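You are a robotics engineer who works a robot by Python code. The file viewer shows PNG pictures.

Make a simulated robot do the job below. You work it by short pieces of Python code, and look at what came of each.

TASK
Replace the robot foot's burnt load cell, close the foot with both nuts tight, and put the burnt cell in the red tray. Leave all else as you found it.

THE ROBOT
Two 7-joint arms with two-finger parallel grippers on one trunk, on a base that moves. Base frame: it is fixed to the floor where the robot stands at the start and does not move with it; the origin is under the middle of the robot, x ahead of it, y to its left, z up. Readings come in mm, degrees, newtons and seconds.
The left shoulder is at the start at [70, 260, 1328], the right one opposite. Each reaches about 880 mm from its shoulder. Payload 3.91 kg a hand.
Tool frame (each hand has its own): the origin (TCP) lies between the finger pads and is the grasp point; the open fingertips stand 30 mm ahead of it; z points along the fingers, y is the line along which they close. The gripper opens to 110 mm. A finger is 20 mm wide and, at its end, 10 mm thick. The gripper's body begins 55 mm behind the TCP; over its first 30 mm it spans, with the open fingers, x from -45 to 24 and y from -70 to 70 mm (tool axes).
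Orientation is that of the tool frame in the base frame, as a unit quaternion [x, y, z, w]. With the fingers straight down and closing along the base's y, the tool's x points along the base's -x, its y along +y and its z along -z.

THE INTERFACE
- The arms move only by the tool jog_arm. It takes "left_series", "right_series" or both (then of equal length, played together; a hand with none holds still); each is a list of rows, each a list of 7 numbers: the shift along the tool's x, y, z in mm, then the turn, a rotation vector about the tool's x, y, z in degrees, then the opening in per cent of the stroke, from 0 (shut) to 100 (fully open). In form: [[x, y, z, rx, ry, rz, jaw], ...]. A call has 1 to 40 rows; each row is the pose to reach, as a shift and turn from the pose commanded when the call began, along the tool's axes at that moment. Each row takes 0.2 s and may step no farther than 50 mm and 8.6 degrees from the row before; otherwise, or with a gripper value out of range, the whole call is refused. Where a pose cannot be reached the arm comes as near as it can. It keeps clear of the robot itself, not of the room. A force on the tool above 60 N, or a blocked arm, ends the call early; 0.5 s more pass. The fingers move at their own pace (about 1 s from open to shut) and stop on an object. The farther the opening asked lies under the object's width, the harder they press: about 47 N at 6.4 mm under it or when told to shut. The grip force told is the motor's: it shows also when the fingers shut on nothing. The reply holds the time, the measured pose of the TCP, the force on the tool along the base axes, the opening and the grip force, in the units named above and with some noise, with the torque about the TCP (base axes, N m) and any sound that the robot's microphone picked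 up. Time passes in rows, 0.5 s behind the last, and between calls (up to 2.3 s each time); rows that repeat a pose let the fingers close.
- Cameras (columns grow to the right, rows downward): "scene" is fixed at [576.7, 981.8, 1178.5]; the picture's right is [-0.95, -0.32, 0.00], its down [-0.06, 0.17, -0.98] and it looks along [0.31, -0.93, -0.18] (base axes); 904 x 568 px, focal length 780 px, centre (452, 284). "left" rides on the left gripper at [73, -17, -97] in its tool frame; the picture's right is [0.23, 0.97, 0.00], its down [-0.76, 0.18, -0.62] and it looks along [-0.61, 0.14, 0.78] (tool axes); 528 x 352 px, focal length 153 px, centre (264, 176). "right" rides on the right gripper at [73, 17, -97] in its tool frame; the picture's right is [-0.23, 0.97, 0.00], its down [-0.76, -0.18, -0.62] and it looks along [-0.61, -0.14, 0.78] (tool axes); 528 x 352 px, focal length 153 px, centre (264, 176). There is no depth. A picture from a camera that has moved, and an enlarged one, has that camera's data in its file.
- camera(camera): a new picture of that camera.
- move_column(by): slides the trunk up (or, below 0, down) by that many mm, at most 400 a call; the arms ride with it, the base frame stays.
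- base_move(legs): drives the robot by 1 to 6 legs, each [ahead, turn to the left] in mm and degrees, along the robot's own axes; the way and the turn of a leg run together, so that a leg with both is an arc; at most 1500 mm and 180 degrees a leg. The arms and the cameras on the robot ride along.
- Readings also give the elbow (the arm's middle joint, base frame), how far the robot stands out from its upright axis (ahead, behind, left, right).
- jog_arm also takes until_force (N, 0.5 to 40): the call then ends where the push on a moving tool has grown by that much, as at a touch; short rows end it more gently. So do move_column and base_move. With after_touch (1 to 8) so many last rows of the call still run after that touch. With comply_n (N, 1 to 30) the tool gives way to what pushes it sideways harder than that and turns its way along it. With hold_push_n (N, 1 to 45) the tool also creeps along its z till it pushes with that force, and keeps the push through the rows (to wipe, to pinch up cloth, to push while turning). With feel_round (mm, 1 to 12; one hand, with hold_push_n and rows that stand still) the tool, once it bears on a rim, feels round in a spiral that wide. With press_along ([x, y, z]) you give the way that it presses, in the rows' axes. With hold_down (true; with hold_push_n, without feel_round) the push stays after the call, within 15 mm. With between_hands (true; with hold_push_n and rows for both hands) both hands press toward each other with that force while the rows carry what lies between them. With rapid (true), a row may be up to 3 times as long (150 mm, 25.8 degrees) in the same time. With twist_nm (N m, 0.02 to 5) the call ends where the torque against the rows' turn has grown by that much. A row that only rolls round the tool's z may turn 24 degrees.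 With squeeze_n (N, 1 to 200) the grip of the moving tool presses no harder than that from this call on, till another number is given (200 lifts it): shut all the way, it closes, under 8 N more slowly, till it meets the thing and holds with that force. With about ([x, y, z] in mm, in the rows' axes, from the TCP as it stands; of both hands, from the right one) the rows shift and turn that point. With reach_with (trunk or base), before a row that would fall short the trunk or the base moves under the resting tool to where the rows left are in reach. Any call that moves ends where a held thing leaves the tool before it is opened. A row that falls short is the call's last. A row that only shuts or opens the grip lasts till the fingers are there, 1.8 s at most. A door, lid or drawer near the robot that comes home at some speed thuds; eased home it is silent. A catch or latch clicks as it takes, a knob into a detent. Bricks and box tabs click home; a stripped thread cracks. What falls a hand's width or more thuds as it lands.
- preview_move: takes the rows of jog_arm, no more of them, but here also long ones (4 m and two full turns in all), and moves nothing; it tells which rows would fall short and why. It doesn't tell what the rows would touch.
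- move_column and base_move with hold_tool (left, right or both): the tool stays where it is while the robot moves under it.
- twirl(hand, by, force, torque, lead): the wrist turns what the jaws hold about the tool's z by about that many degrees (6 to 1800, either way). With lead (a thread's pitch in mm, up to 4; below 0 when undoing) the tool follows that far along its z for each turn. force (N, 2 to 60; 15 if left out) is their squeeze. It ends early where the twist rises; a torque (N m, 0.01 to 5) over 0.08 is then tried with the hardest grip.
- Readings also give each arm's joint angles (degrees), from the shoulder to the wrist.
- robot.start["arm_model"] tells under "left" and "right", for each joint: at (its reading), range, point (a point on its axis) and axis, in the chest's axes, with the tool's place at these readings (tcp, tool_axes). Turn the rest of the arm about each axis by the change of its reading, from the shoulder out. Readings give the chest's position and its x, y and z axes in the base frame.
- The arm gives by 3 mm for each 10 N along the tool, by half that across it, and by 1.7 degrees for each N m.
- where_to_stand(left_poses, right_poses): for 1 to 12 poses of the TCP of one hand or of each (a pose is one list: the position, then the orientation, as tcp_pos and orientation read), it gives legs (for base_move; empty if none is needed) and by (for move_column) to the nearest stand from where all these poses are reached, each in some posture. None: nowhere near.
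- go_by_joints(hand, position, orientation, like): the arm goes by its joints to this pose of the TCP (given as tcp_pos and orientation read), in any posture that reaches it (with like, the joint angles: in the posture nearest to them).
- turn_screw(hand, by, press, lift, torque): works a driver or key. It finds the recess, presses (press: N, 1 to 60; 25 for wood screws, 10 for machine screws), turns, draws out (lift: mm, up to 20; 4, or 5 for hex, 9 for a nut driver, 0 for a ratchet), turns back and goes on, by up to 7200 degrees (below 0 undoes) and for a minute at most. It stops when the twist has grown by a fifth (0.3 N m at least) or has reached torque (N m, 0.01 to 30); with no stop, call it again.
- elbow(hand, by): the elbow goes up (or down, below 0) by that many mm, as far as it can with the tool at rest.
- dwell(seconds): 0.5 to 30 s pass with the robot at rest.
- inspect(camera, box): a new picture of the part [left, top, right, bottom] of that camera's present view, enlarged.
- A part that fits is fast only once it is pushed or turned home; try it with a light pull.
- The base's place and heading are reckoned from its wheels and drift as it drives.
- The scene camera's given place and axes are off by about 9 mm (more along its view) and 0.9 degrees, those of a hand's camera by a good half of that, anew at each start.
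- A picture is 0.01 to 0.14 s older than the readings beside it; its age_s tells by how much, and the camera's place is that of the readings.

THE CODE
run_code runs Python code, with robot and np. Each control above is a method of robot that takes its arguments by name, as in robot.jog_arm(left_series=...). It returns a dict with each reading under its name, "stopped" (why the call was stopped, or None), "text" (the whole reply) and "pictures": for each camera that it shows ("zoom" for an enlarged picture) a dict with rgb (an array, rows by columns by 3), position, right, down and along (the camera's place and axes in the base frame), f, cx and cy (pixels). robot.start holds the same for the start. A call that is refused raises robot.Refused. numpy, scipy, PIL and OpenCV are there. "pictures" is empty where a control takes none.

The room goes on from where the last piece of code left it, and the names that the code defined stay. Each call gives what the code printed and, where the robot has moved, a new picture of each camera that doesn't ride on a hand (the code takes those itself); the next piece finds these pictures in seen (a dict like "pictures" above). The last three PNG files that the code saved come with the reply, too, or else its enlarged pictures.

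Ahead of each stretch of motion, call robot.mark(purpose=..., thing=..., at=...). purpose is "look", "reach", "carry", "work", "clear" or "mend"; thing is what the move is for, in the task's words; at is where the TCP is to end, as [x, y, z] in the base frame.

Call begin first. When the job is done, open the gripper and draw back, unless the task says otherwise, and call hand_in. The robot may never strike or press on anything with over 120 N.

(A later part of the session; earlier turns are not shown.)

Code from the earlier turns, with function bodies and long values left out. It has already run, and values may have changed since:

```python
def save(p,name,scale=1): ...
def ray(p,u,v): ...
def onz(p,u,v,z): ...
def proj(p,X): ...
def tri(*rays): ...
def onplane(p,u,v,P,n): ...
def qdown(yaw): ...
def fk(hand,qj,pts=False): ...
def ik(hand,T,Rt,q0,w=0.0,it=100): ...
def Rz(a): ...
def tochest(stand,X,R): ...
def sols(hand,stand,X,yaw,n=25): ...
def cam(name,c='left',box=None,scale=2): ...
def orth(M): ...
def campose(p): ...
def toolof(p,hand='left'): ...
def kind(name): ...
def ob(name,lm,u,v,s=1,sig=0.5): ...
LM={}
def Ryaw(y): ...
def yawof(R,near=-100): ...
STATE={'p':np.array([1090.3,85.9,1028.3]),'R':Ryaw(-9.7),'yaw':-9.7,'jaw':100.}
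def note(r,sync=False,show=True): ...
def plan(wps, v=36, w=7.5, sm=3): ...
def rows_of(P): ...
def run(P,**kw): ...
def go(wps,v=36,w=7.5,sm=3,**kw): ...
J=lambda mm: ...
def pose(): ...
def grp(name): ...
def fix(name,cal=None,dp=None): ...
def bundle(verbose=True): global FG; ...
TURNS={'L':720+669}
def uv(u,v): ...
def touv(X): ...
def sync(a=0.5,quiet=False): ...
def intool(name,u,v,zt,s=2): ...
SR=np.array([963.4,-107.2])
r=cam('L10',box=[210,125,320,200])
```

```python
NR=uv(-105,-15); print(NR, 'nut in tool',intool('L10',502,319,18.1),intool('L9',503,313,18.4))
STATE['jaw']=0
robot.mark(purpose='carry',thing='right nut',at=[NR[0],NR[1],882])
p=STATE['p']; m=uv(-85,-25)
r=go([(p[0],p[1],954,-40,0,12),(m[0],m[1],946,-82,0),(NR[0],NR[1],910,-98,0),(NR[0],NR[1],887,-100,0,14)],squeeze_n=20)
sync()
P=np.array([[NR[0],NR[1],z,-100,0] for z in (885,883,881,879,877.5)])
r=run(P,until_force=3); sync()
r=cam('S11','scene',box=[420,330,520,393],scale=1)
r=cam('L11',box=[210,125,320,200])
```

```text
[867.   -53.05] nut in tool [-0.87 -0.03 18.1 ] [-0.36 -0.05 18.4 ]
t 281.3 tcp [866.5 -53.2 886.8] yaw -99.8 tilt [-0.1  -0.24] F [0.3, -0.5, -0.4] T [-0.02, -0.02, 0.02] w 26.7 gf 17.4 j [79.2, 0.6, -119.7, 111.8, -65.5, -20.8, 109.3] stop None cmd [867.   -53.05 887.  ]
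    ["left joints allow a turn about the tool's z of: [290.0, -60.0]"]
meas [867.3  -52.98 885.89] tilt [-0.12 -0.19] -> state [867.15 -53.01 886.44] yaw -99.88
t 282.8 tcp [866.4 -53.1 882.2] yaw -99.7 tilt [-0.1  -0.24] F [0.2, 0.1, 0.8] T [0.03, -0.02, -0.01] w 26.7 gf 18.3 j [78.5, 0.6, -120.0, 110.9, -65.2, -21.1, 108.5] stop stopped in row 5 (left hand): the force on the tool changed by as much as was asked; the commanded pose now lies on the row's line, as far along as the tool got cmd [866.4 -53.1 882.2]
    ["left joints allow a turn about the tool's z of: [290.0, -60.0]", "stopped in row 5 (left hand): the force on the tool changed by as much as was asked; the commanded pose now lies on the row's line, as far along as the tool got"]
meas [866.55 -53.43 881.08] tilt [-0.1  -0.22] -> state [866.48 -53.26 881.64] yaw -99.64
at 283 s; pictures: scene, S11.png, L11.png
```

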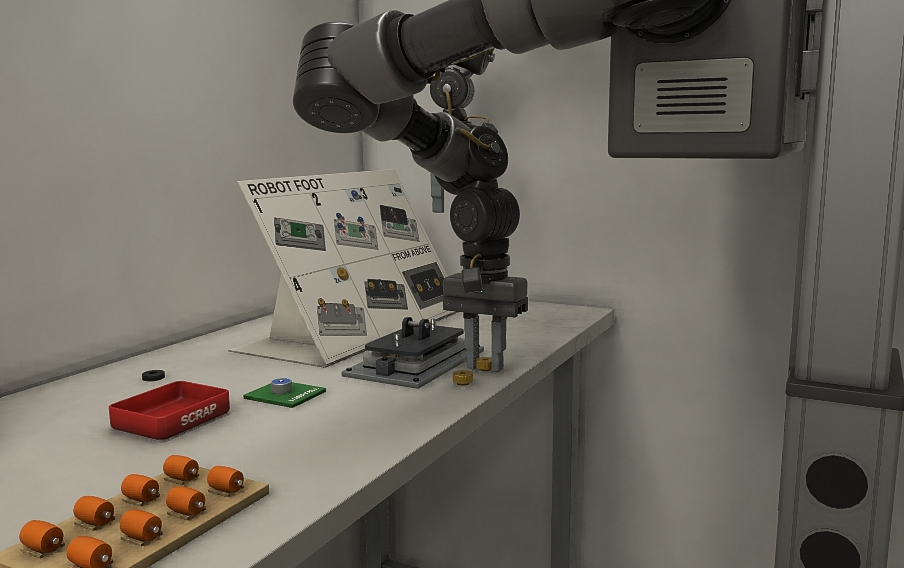

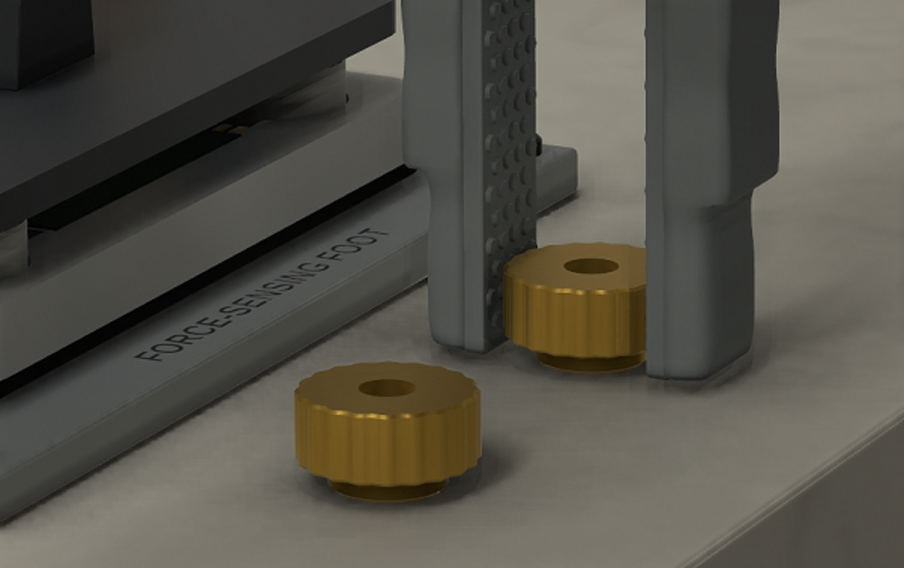

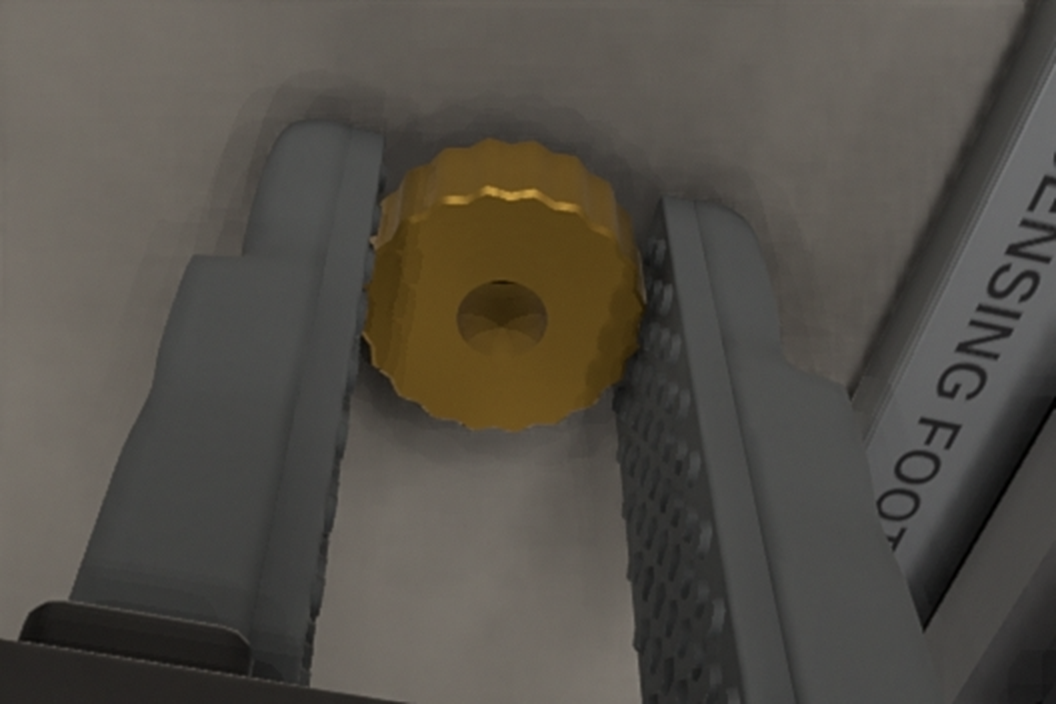

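```python
NRpose=STATE['p'].copy(); NRyaw=STATE['yaw']
ANG=-9.9; U=np.array([np.cos(np.radians(ANG)),np.sin(np.radians(ANG))]); V=np.array([-U[1],U[0]]); CF=np.array([972.5,-55.8])
p=STATE['p']
robot.mark(purpose='clear',thing='right nut',at=[p[0],p[1],920])
r=run(np.array([[*p,STATE['yaw'],J(42)]]))
robot.mark(purpose='reach',thing="foot's top plate",at=[CF[0],CF[1],924])
r=go([(p[0],p[1],920,-99.9,J(42),20),(*uv(-75,-8),960,-99.9,J(50)),(CF[0],CF[1],960,-99.9,J(54)),(CF[0],CF[1],924,-99.9,J(54),16)])
sync()
r=cam('L12',box=[195,75,345,205])
r=cam('S12','scene',box=[375,295,465,352],scale=1)
```

```text
t 283.4 tcp [866.6 -53.6 882. ] yaw -99.8 tilt [0.2  0.47] F [0.1, 0.2, 0.6] T [-0.02, 0.02, 0.02] w 41.6 gf 0.1 j [78.6, 0.0, -120.1, 110.5, -65.8, -20.9, 109.1] stop None cmd [866.48 -53.26 881.64]
    ["left joints allow a turn about the tool's z of: [290.0, -60.0]"]
t 285.8 tcp [972.6 -55.7 924.6] yaw -100.2 tilt [0.19 0.31] F [0.5, 0.1, 0.6] T [-0.01, -0.02, -0.03] w 53.8 gf 0.2 j [86.7, 5.6, -116.2, 100.2, -64.8, -7.9, 93.0] stop None cmd [972.5 -55.8 924. ]
    ["left joints allow a turn about the tool's z of: [270.0, -80.0]"]
meas [971.84 -55.61 924.85] tilt [0.23 0.31] -> state [972.17 -55.71 924.43] yaw -100.05
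at 286 s; pictures: scene, L12.png, S12.png
```

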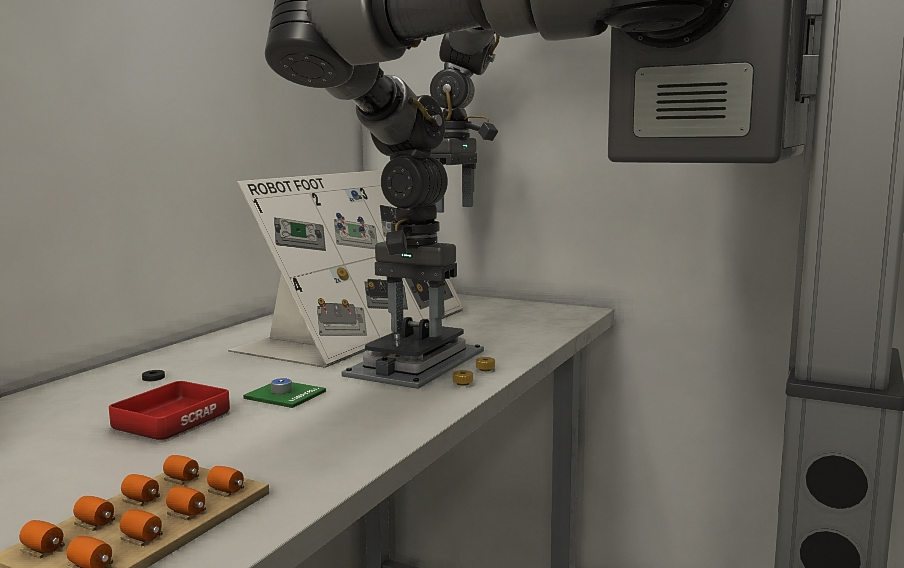

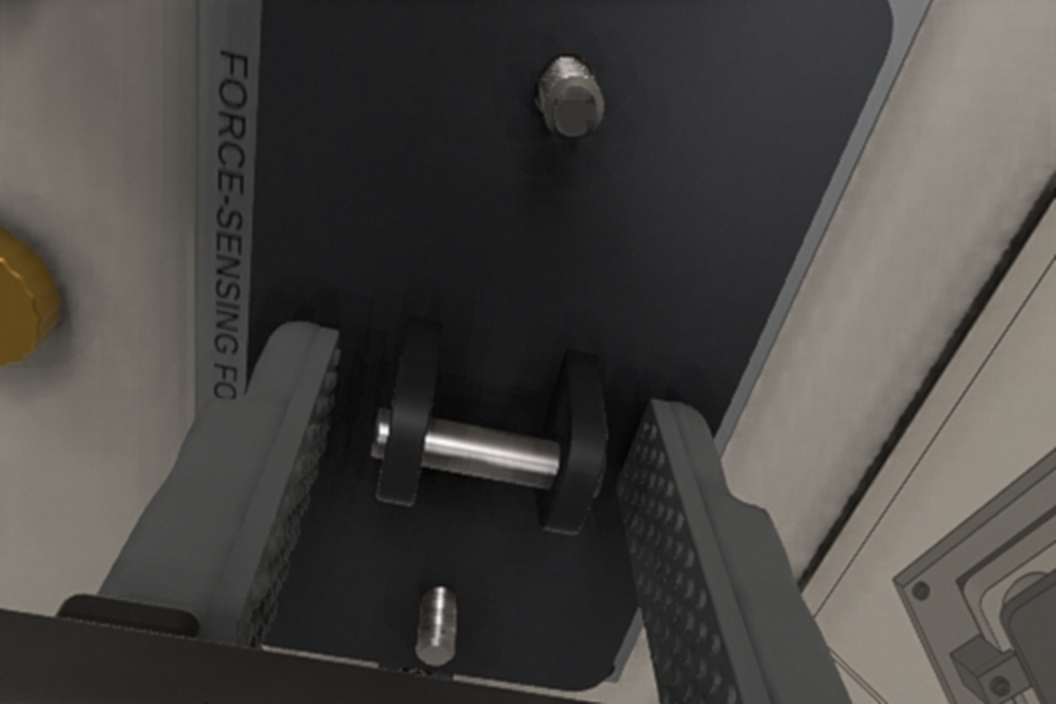

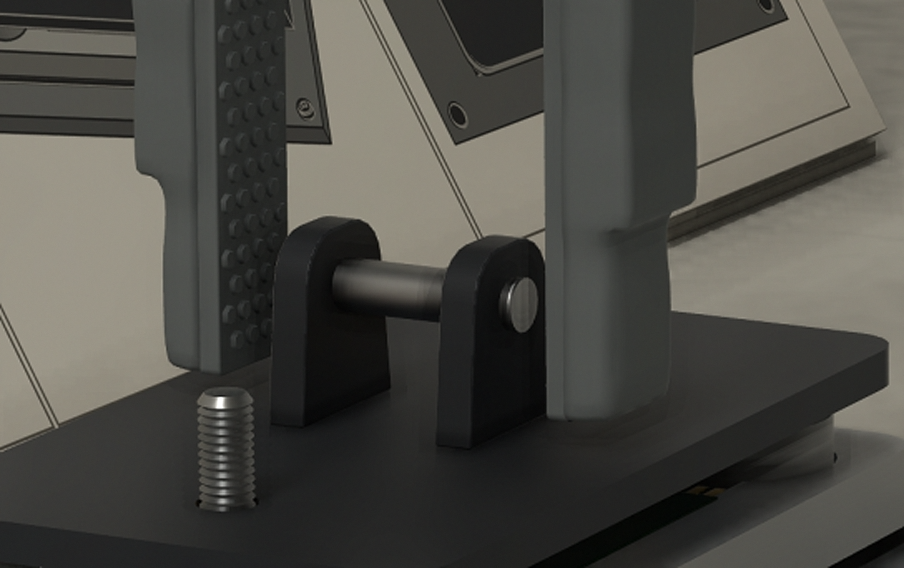

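```python
zs=STATE['p'][2]-904.6
print('studs in tool',intool('L12',576,112,zs),intool('L12',435,650,zs))
print('lugs in tool',[intool('L12',u,v,STATE['p'][2]-889.5) for u,v in [(410,317),(598,354)]])
p=STATE['p']
r=run(np.array([[*p,STATE['yaw'],0]]*3),squeeze_n=200)
sync()
r=cam('L13',box=[195,75,345,205])
```

```text
studs in tool [53.08  0.07 19.83] [-51.46   0.35  19.83]
lugs in tool [array([ 13.18, -16.85,  34.93]), array([13.92, 17.06, 34.93])]
t 286.9 tcp [972.8 -55.7 924.3] yaw -100.2 tilt [0.19 0.31] F [-0.6, -0.4, 0.3] T [0.05, 0.01, -0.02] w 37.3 gf 46.8 j [86.6, 5.6, -116.2, 100.1, -64.8, -7.9, 92.9] stop None cmd [972.17 -55.71 924.43]
    ['left_mean force: [-0.32, 0.25, 0.24]', 'right_mean force: [-0.15, -0.11, 0.24]', "left joints allow a turn about the tool's z of: [270.0, -80.0]"]
meas [972.01 -55.62 924.56] tilt [0.24 0.3 ] -> state [972.09 -55.66 924.5 ] yaw -100.13
at 287 s; pictures: scene, L13.png
```

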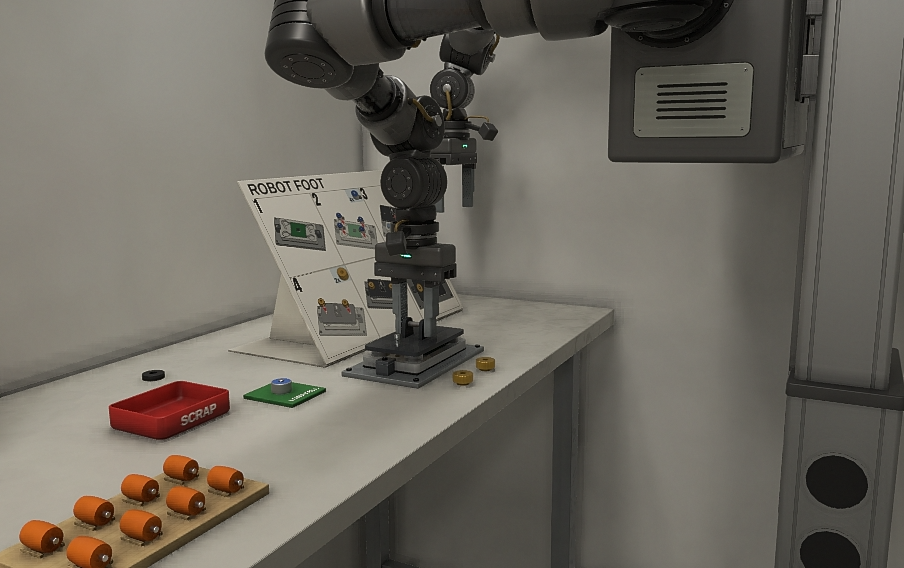

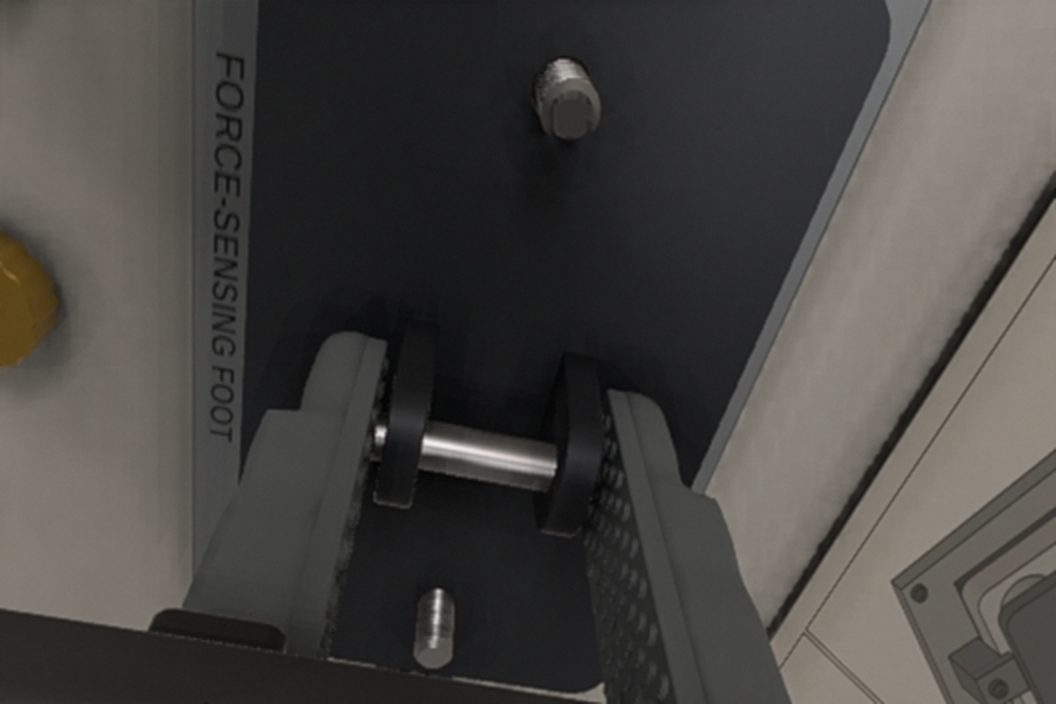

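```python
PLpose=STATE['p'].copy(); PLyaw=STATE['yaw']
PD=uv(-62,215); print(PD)
robot.mark(purpose='carry',thing="foot's top plate",at=[PD[0],PD[1],891])
p=STATE['p']
P=np.array([[p[0],p[1],p[2]+dz,STATE['yaw'],0] for dz in (2,6,11,16,21,26,31,36)])
r=run(P,until_force=14); sync()
r=cam('L14',box=[195,75,345,205])
r=cam('S14','scene',box=[350,295,480,377],scale=1.5)
```

```text
[948.39 166.66]
t 289.0 tcp [972.5 -57.9 961. ] yaw -100.2 tilt [-0.22  0.26] F [0.3, -0.2, -2.0] T [0.0, 0.01, 0.0] w 37.3 gf 46.8 j [90.3, 6.6, -113.3, 103.6, -67.4, -4.8, 95.3] stop None cmd [972.09 -55.66 960.5 ]
    ["left joints allow a turn about the tool's z of: [280.0, -80.0]"]
meas [972.11 -57.29 960.36] tilt [-0.26  0.16] -> state [972.1  -56.48 960.43] yaw -100.18
at 289 s; pictures: scene, L14.png, S14.png
```

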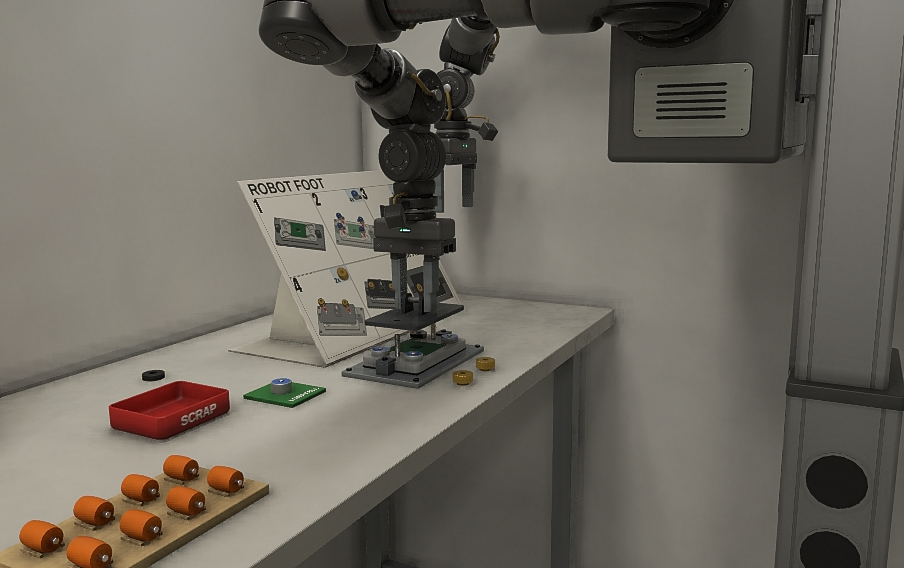

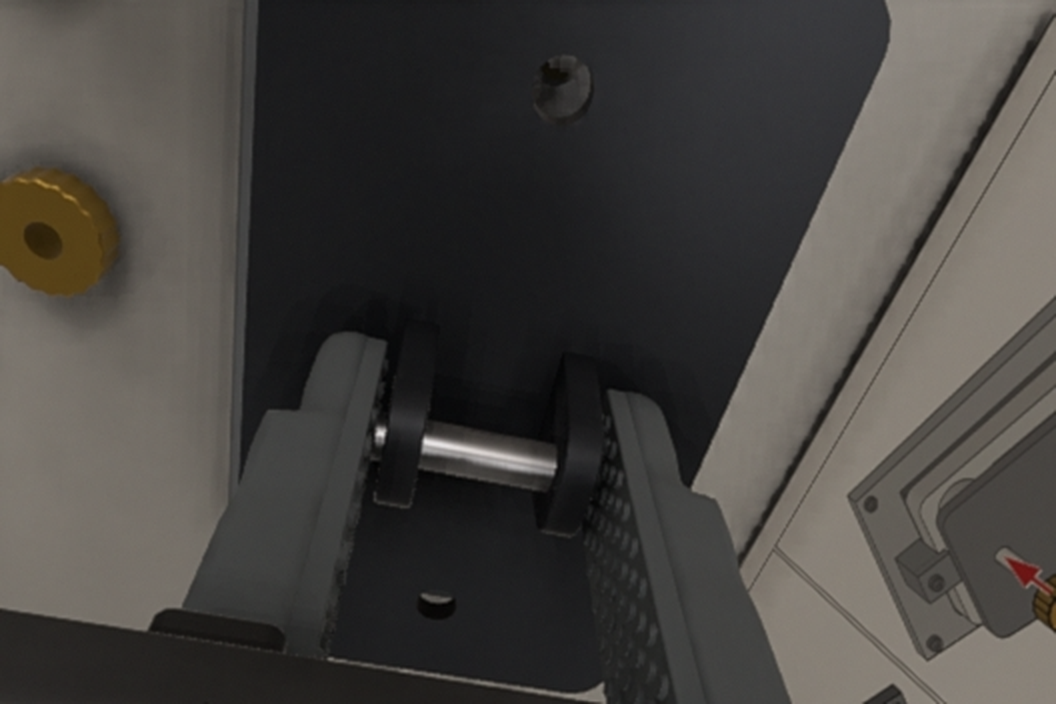

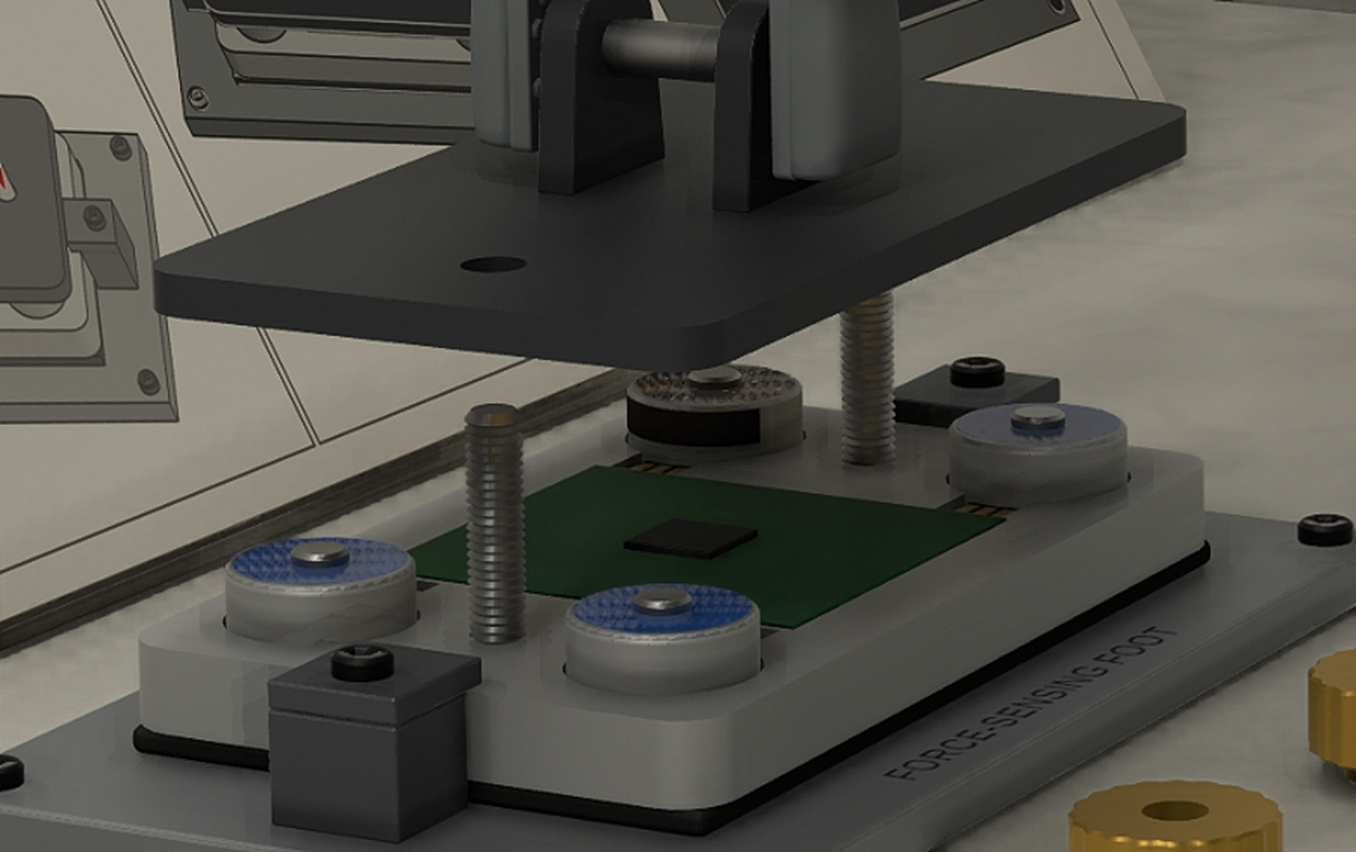

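```python
y=STATE['yaw']
r=go([(*uv(-45,165),962,y,0),(PD[0],PD[1],930,y,0),(PD[0],PD[1],897,y,0,16)])
sync()
P=np.array([[PD[0],PD[1],z,y,0] for z in (895,893,891,889,887,886)])
r=run(P,until_force=4); sync()
r=cam('L15',box=[195,75,345,205])
r=cam('S15','scene',box=[385,322,465,372],scale=1.5)
```

```text
t 291.8 tcp [948.7 166.6 897.7] yaw -100.1 tilt [0.01 0.16] F [-0.4, 0.3, -2.2] T [0.02, 0.01, 0.01] w 37.3 gf 47.3 j [83.6, 39.6, -122.5, 119.7, -59.5, -21.6, 75.0] stop None cmd [948.39 166.66 897.  ]
    ["left joints allow a turn about the tool's z of: [250.0, -100.0]"]
meas [949.4  166.17 896.83] tilt [-0.05  0.17] -> state [948.9  166.41 896.92] yaw -100.18
t 293.4 tcp [947.9 167.3 890.7] yaw -100.1 tilt [ 0.16 -0.01] F [0.2, -0.2, -2.9] T [-0.01, -0.02, -0.01] w 37.3 gf 46.7 j [82.6, 39.5, -122.5, 119.0, -59.0, -22.4, 74.4] stop stopped in row 6 (left hand): the force on the tool changed by as much as was asked; the commanded pose now lies on the row's line, as far along as the tool got cmd [947.9 167.3 890.7]
    ["left joints allow a turn about the tool's z of: [250.0, -100.0]", "stopped in row 6 (left hand): the force on the tool changed by as much as was asked; the commanded pose now lies on the row's line, as far along as the tool got"]
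meas [948.07 167.44 890.  ] tilt [0.11 0.03] -> state [947.98 167.37 890.35] yaw -100.15
at 293 s; pictures: scene, L15.png, S15.png
```

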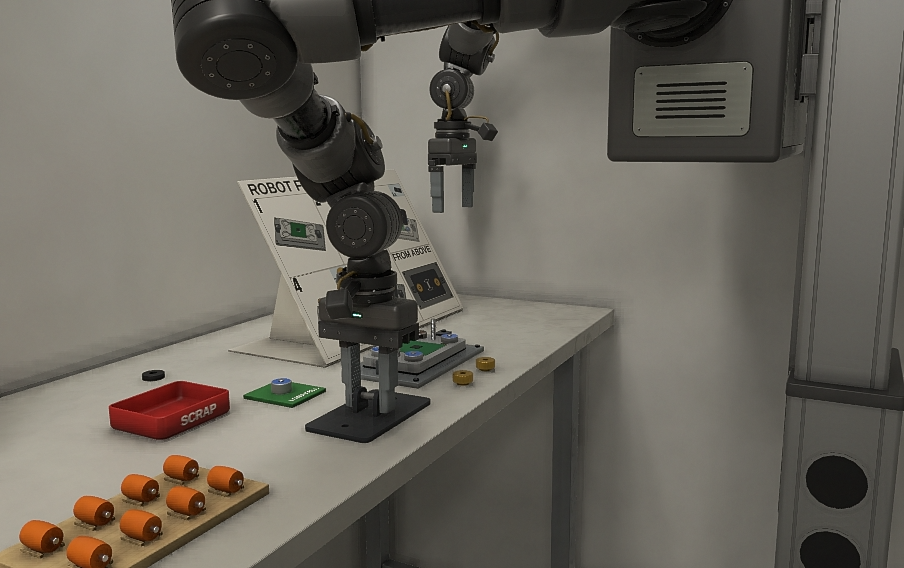

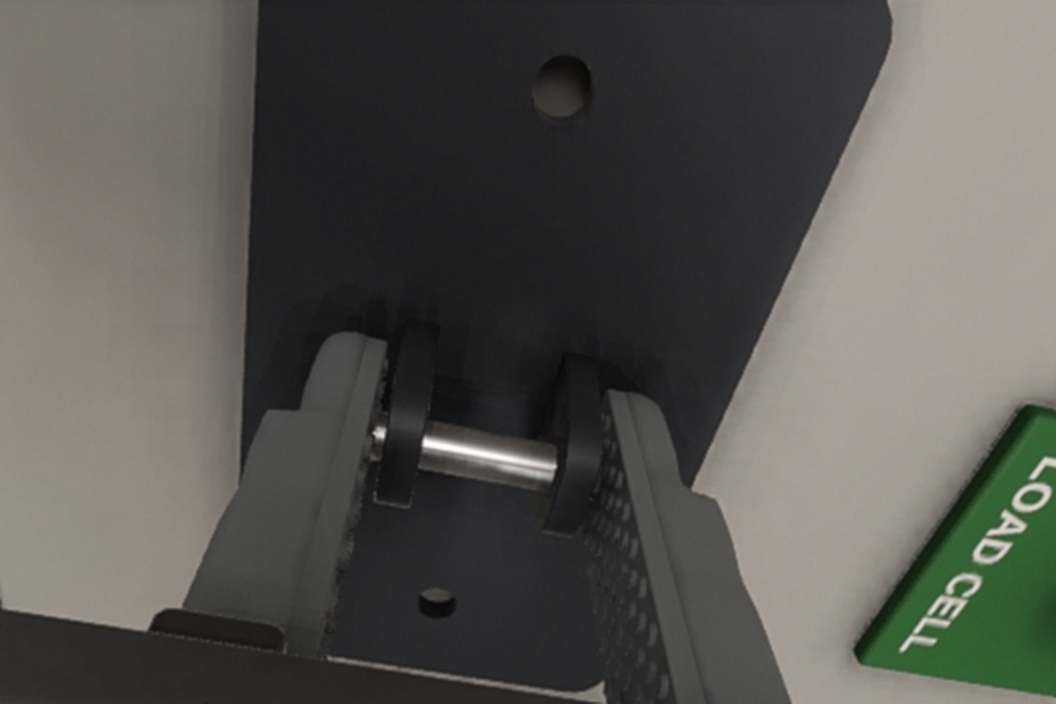

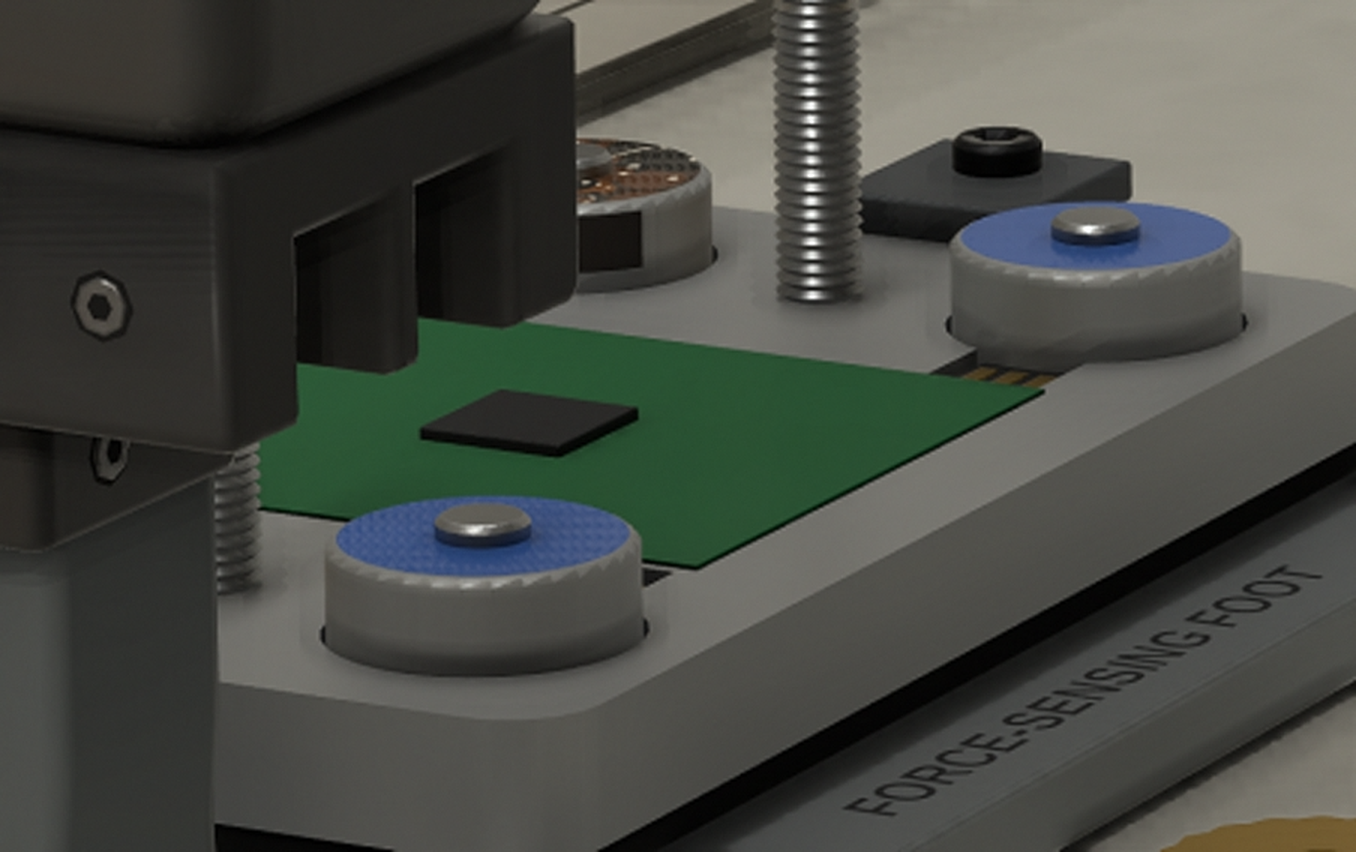

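```python
F=fix('S14')
for q in [(319,550),(662,597),(1037,414),(716,372)]:
    X=onz(F,q[0]/1.5,q[1]/1.5,883.6); print(q,X,touv(X))
for nm,q,S in [('L',(497,638),uv(0,52)),('R',(868,459),uv(0,-52))]:
    o,d=ray(F,q[0]/1.5,q[1]/1.5); n=np.array([d[0],d[1],0]); print('stud foot',onplane(F,q[0]/1.5,q[1]/1.5,np.r_[S,0],n))
F=fix('S15'); c=onz(F,483/1.5,520/1.5,883.6); o,d=ray(F,483/1.5,520/1.5); n=np.array([d[0],d[1],0])
print(c,[onplane(F,u/1.5,v/1.5,c,n)-c for u,v in [(326,548),(641,548),(322,634),(648,628),(483,534)]])
F=fix('S1cell'); c=LM['cell']; o,d=ray(F,644/1.5,358/1.5); n=np.array([d[0],d[1],0])
print(c,[onplane(F,u/1.5,v/1.5,c,n)-c for u,v in [(553,380),(738,372),(556,462),(741,456)]])
F=fix('L1cell')
for zt in (857,859):
    T=[onz(F,u/2,v/2,zt) for u,v in [(404,530),(454,577)]]; m=(T[0]+T[1])/2-c
    print(zt,T,np.linalg.norm(T[0]-T[1]),m,np.linalg.norm(m[:2]),np.degrees(np.arctan2(m[1],m[0])),np.degrees(np.arctan2(*(T[1]-T[0])[1::-1]))-90)
F=fix('tray'); print('tray rim',[ (onz(F,u,v,876)) for u,v in [(52,308),(240,352),(507,246),(315,212)]])
F=fix('L1'); print('tray rim',[ (onz(F,u/2,v/2,876)) for u,v in [(648,262),(758,293),(708,362),(612,338)]])
```

```text
(319, 550) [1006.88   -4.17  883.6 ] [24.99 56.77]
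(662, 597) [953.74   4.39 883.6 ] [-28.83  56.06]
(1037, 414) [ 935.86 -103.26  883.6 ] [-27.93 -53.06]
(716, 372) [ 989.18 -113.27  883.6 ] [ 26.31 -53.74]
stud foot [981.18  -4.68 873.15]
stud foot [ 963.27 -107.13  873.79]
[953.53   4.79 883.6 ] [array([12.03,  4.55, -2.13]), array([-12.06,  -4.56,  -2.62]), array([12.44,  4.7 , -9.42]), array([-12.53,  -4.74,  -9.42]), array([ 0.01,  0.01, -1.19])]
[1089.05  130.47  869.8 ] [array([11.07,  6.55, -2.33]), array([-11.34,  -6.72,  -3.11]), array([ 11.19,   6.63, -14.64]), array([-11.26,  -6.67, -15.79])]
857 [array([1103.03,  114.18,  857.  ]), array([1109.47,  122.47,  857.  ])] 10.50769834462565 [ 17.2  -12.14 -12.8 ] 21.056469872289426 -35.22137461574554 -37.83434341529292
859 [array([1102.39,  113.95,  859.  ]), array([1108.79,  122.19,  859.  ])] 10.430674256814104 [ 16.54 -12.4  -10.8 ] 20.671756659390176 -36.8597708739016 -37.834343415293155
tray rim [array([1217.7 ,  293.34,  876.  ]), array([1137.97,  308.31,  876.  ]), array([1118.82,  201.35,  876.  ]), array([1201.13,  189.13,  876.  ])]
tray rim [array([1113.52,  192.66,  876.  ]), array([1136.65,  302.94,  876.  ]), array([1221.14,  292.68,  876.  ]), array([1195.34,  180.38,  876.  ])]
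at 293 s; pictures: none, as the robot has not moved
```

```python
p=STATE['p'].copy(); y=STATE['yaw']
robot.mark(purpose='clear',thing="foot's top plate",at=[p[0],p[1],930])
r=run(np.array([[p[0],p[1],p[2]-0.7,y,0],[p[0],p[1],p[2]-0.7,y,J(52)],[p[0],p[1],p[2]-0.7,y,J(52)],[p[0],p[1],p[2]-0.7,y,J(52)]]))
PDpose=STATE['p'].copy(); PDyaw=y
BC=uv(27,-55); print(BC)
robot.mark(purpose='reach',thing='burnt load cell',at=[BC[0],BC[1],906])
r=go([(p[0],p[1],935,y,J(52),20),(*uv(-30,120),956,-125,J(45)),(*uv(20,-30),956,-182,J(37)),(BC[0],BC[1],942,-189.9,J(37),20)])
sync()
r=cam('L16',box=[205,100,325,180])
r=cam('L16w')
r=cam('S16','scene',box=[360,305,470,374],scale=1.5)
```

```text
t 294.5 tcp [947.7 167.1 889.5] yaw -100.1 tilt [ 0.16 -0.01] F [0.5, 0.5, 0.8] T [0.01, 0.0, -0.04] w 52.5 gf 0.2 j [82.4, 39.5, -122.5, 118.8, -58.8, -22.5, 74.1] stop None cmd [947.98 167.37 889.65]
    ['left_mean force: [0.13, -0.58, 0.38]', 'right_mean force: [0.06, -0.15, -0.02]', "left joints allow a turn about the tool's z of: [250.0, -100.0]"]
[ 989.64 -114.62]
t 298.3 tcp [ 988.7 -115.3  942.6] yaw -189.9 tilt [0.12 0.1 ] F [0.7, -0.4, -0.7] T [0.0, 0.0, -0.01] w 37.2 gf 0.1 j [91.0, -3.3, -119.1, 90.1, -61.0, 0.9, 3.2] stop None cmd [ 989.64 -114.62  942.  ]
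    ["left joints allow a turn about the tool's z of: [190.0, -170.0]"]
meas [ 989.1  -115.04  941.71] tilt [0.13 0.15] -> state [ 989.37 -114.83  941.85] yaw -189.85
at 298 s; pictures: scene, L16.png, L16w.png, S16.png
```

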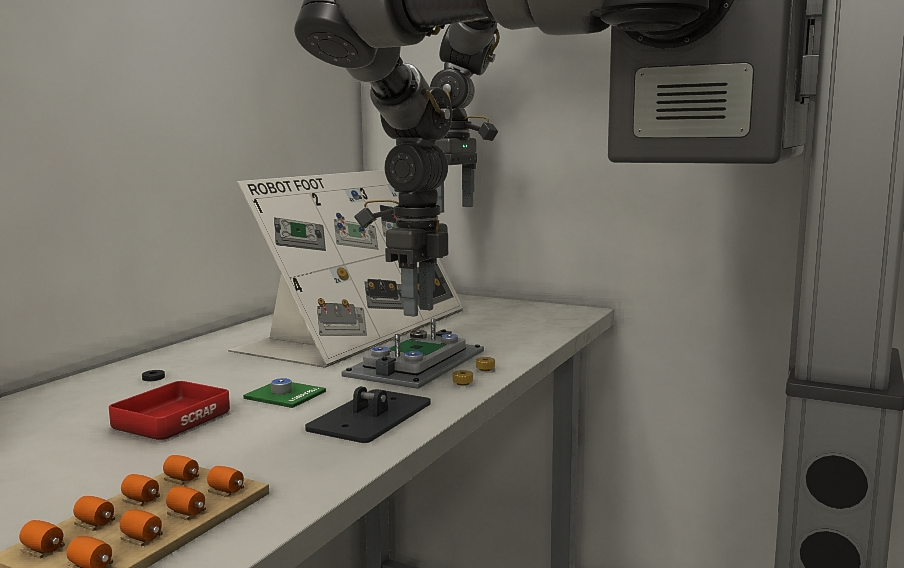

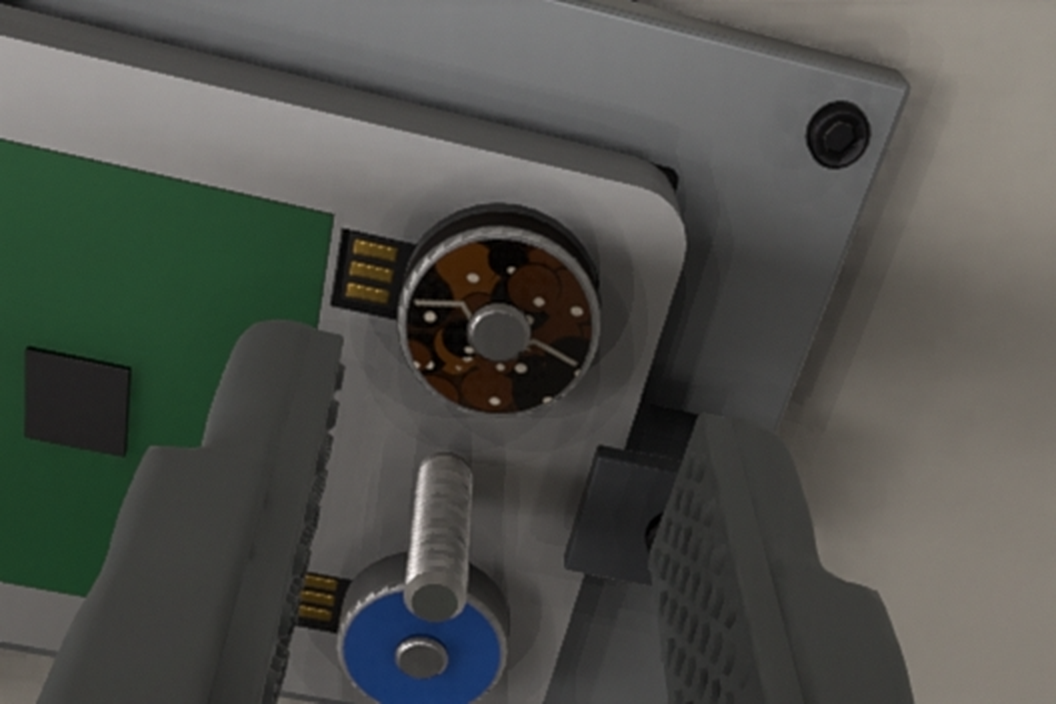

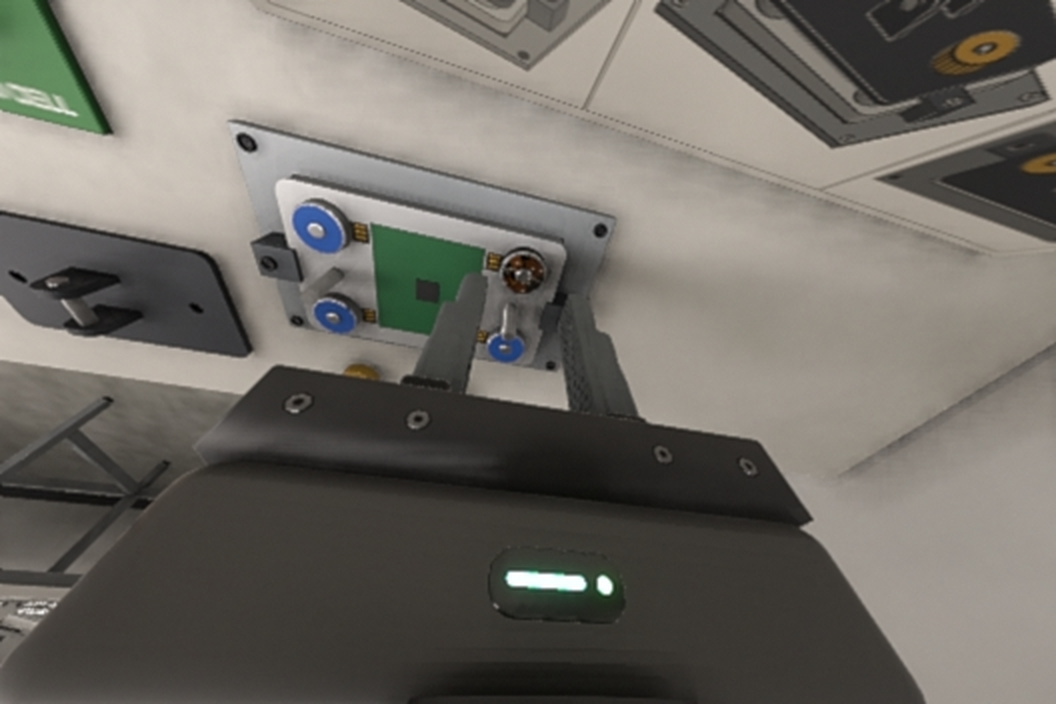

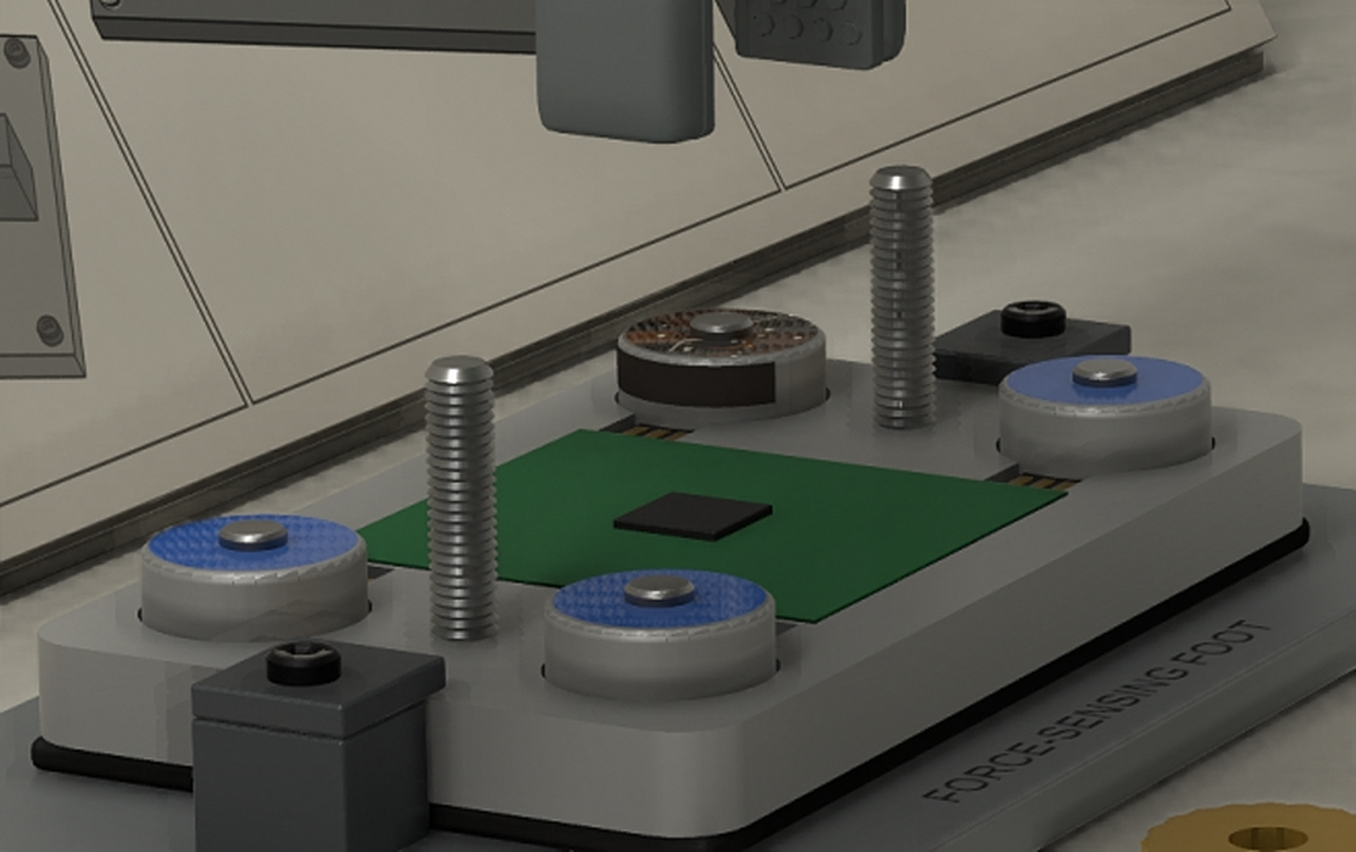

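```python
ob('L16','burnt',499,335,2,.3); ob('S16','burnt',721,322,1.5,.3)
ob('L16','cellFR',422,660,2,.3); ob('S16','cellFR',1105,370,1.5,.3)
ob('L16','studR',434,601,2,.3); ob('L16','scrBR',838,136,2,.4)
ob('L16','pcbBR',333,213,2,.4); ob('S16','pcbBR',580,430,1.5,.4)
ob('L16w','scrBL',247,143,2,.8); ob('L16w','scrFL',296,322,2,.8); ob('L16w','scrFR',551,366,2,.8)
ob('L12','studL',576,112,2,.3); ob('L12','studR',435,650,2,.4)
ob('S16','studL',459,364,1.5,.3); ob('S16','studR',901,173,1.5,.3)
bundle()
print(touv(LM['burnt']),touv(LM['cellFR']),touv(LM['pcbBR']))
print('burnt in tool',intool('L16',499,335,STATE['p'][2]-LM['burnt'][2]))
print('slot',[touv(onz(fix('L16'),u/2,v/2,873.8)) for u,v in [(343,229),(331,305),(412,242),(397,318)]])
```

```text
scene [-5.67  0.92 -2.53 -0.33  0.61  0.47] [3.23 3.14 3.78 0.15 0.15 0.15]
left [ 0.91  2.94 -4.04 -0.2   0.17  0.04] [0.52 0.46 0.62 0.14 0.17 0.1 ]
finger [0.48 1.82 0.03] {'L1': array([ 0.37,  1.04, -0.21]), 'L2': array([-0.78, -0.48,  0.23]), 'L6': array([-0.17, -0.37, -0.15]), 'L8': array([ 1.07,  0.4 , -0.48]), 'L12': array([ 0.43, -0.54,  0.12]), 'L16': array([-0.83, -0.02,  0.54])}
baseBL [1050.34   34.43  855.96] [0.47 0.52 0.84]
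burnt [ 989.73 -113.53  882.5 ] [0.38 0.47 0.65]
cell [1089.25  130.94  869.53] [0.65 0.71 0.84]
cellFR [ 936.15 -104.45  882.46] [0.43 0.48 0.66]
lugF [957.45 -40.58 889.3 ] [0.41 0.68 0.75]
padFL [1052.92  168.44  853.26] [0.94 1.12 1.24]
padFR [1041.1   100.48  853.3 ] [0.88 1.04 1.27]
pcbBR [1000.62  -91.71  873.18] [0.43 0.52 0.7 ]
ring [1300.72  114.07  855.02] [2.28 1.64 1.84]
scrBL [1041.68   28.03  859.26] [0.4  0.4  0.72]
scrBR [1009.94 -157.55  859.74] [0.45 0.74 1.26]
scrClampL [986.89  29.35 879.47] [0.36 0.4  0.75]
scrFL [934.9   46.57 859.36] [0.46 0.51 0.81]
scrFR [ 902.71 -139.37  859.53] [0.52 0.61 0.79]
studL [981.14  -4.25 904.51] [0.3  0.38 0.58]
studR [ 963.27 -106.89  904.94] [0.32 0.41 0.57]
  res L2b ('L2b', (9.5, -22.95, 30)) [-0.93 -0.29]
  res L2b ('L2b', (-9.5, 22.95, 30)) [0.73 0.67]
[ 26.89 -53.9 ] [-27.44 -54.18] [ 33.88 -30.54]
burnt in tool [ 0.47 -1.15 59.35]
slot [array([ 32.49, -32.04]), array([ 21.96, -32.04]), array([ 32.85, -40.96]), array([ 22.18, -40.89])]
at 298 s; pictures: none, as the robot has not moved
```

```python
BC=np.array([989.8,-113.7])
r=go([(BC[0],BC[1],905.2,-189.9,J(36))],v=12); sync()
r=cam('L17',box=[215,118,305,178])
p=STATE['p']
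print('burnt in tool',intool('L17',528,352,p[2]-882.5))
r=cam('S17','scene',box=[390,315,455,358],scale=1)
```

```text
t 300.0 tcp [ 988.3 -113.1  906.7] yaw -189.9 tilt [-0.1   0.12] F [-0.7, 0.4, -0.9] T [0.02, -0.01, 0.02] w 36.4 gf 0.1 j [86.9, -4.0, -121.2, 86.0, -58.9, -0.8, 0.4] stop None cmd [ 989.8 -113.7  905.2]
    ["left joints allow a turn about the tool's z of: [180.0, -180.0]"]
meas [ 989.39 -113.63  905.91] tilt [-0.17  0.09] -> state [ 989.59 -113.67  905.55] yaw -189.84
burnt in tool [ 7.05 -3.93 23.05]
at 300 s; pictures: scene, L17.png, S17.png
```

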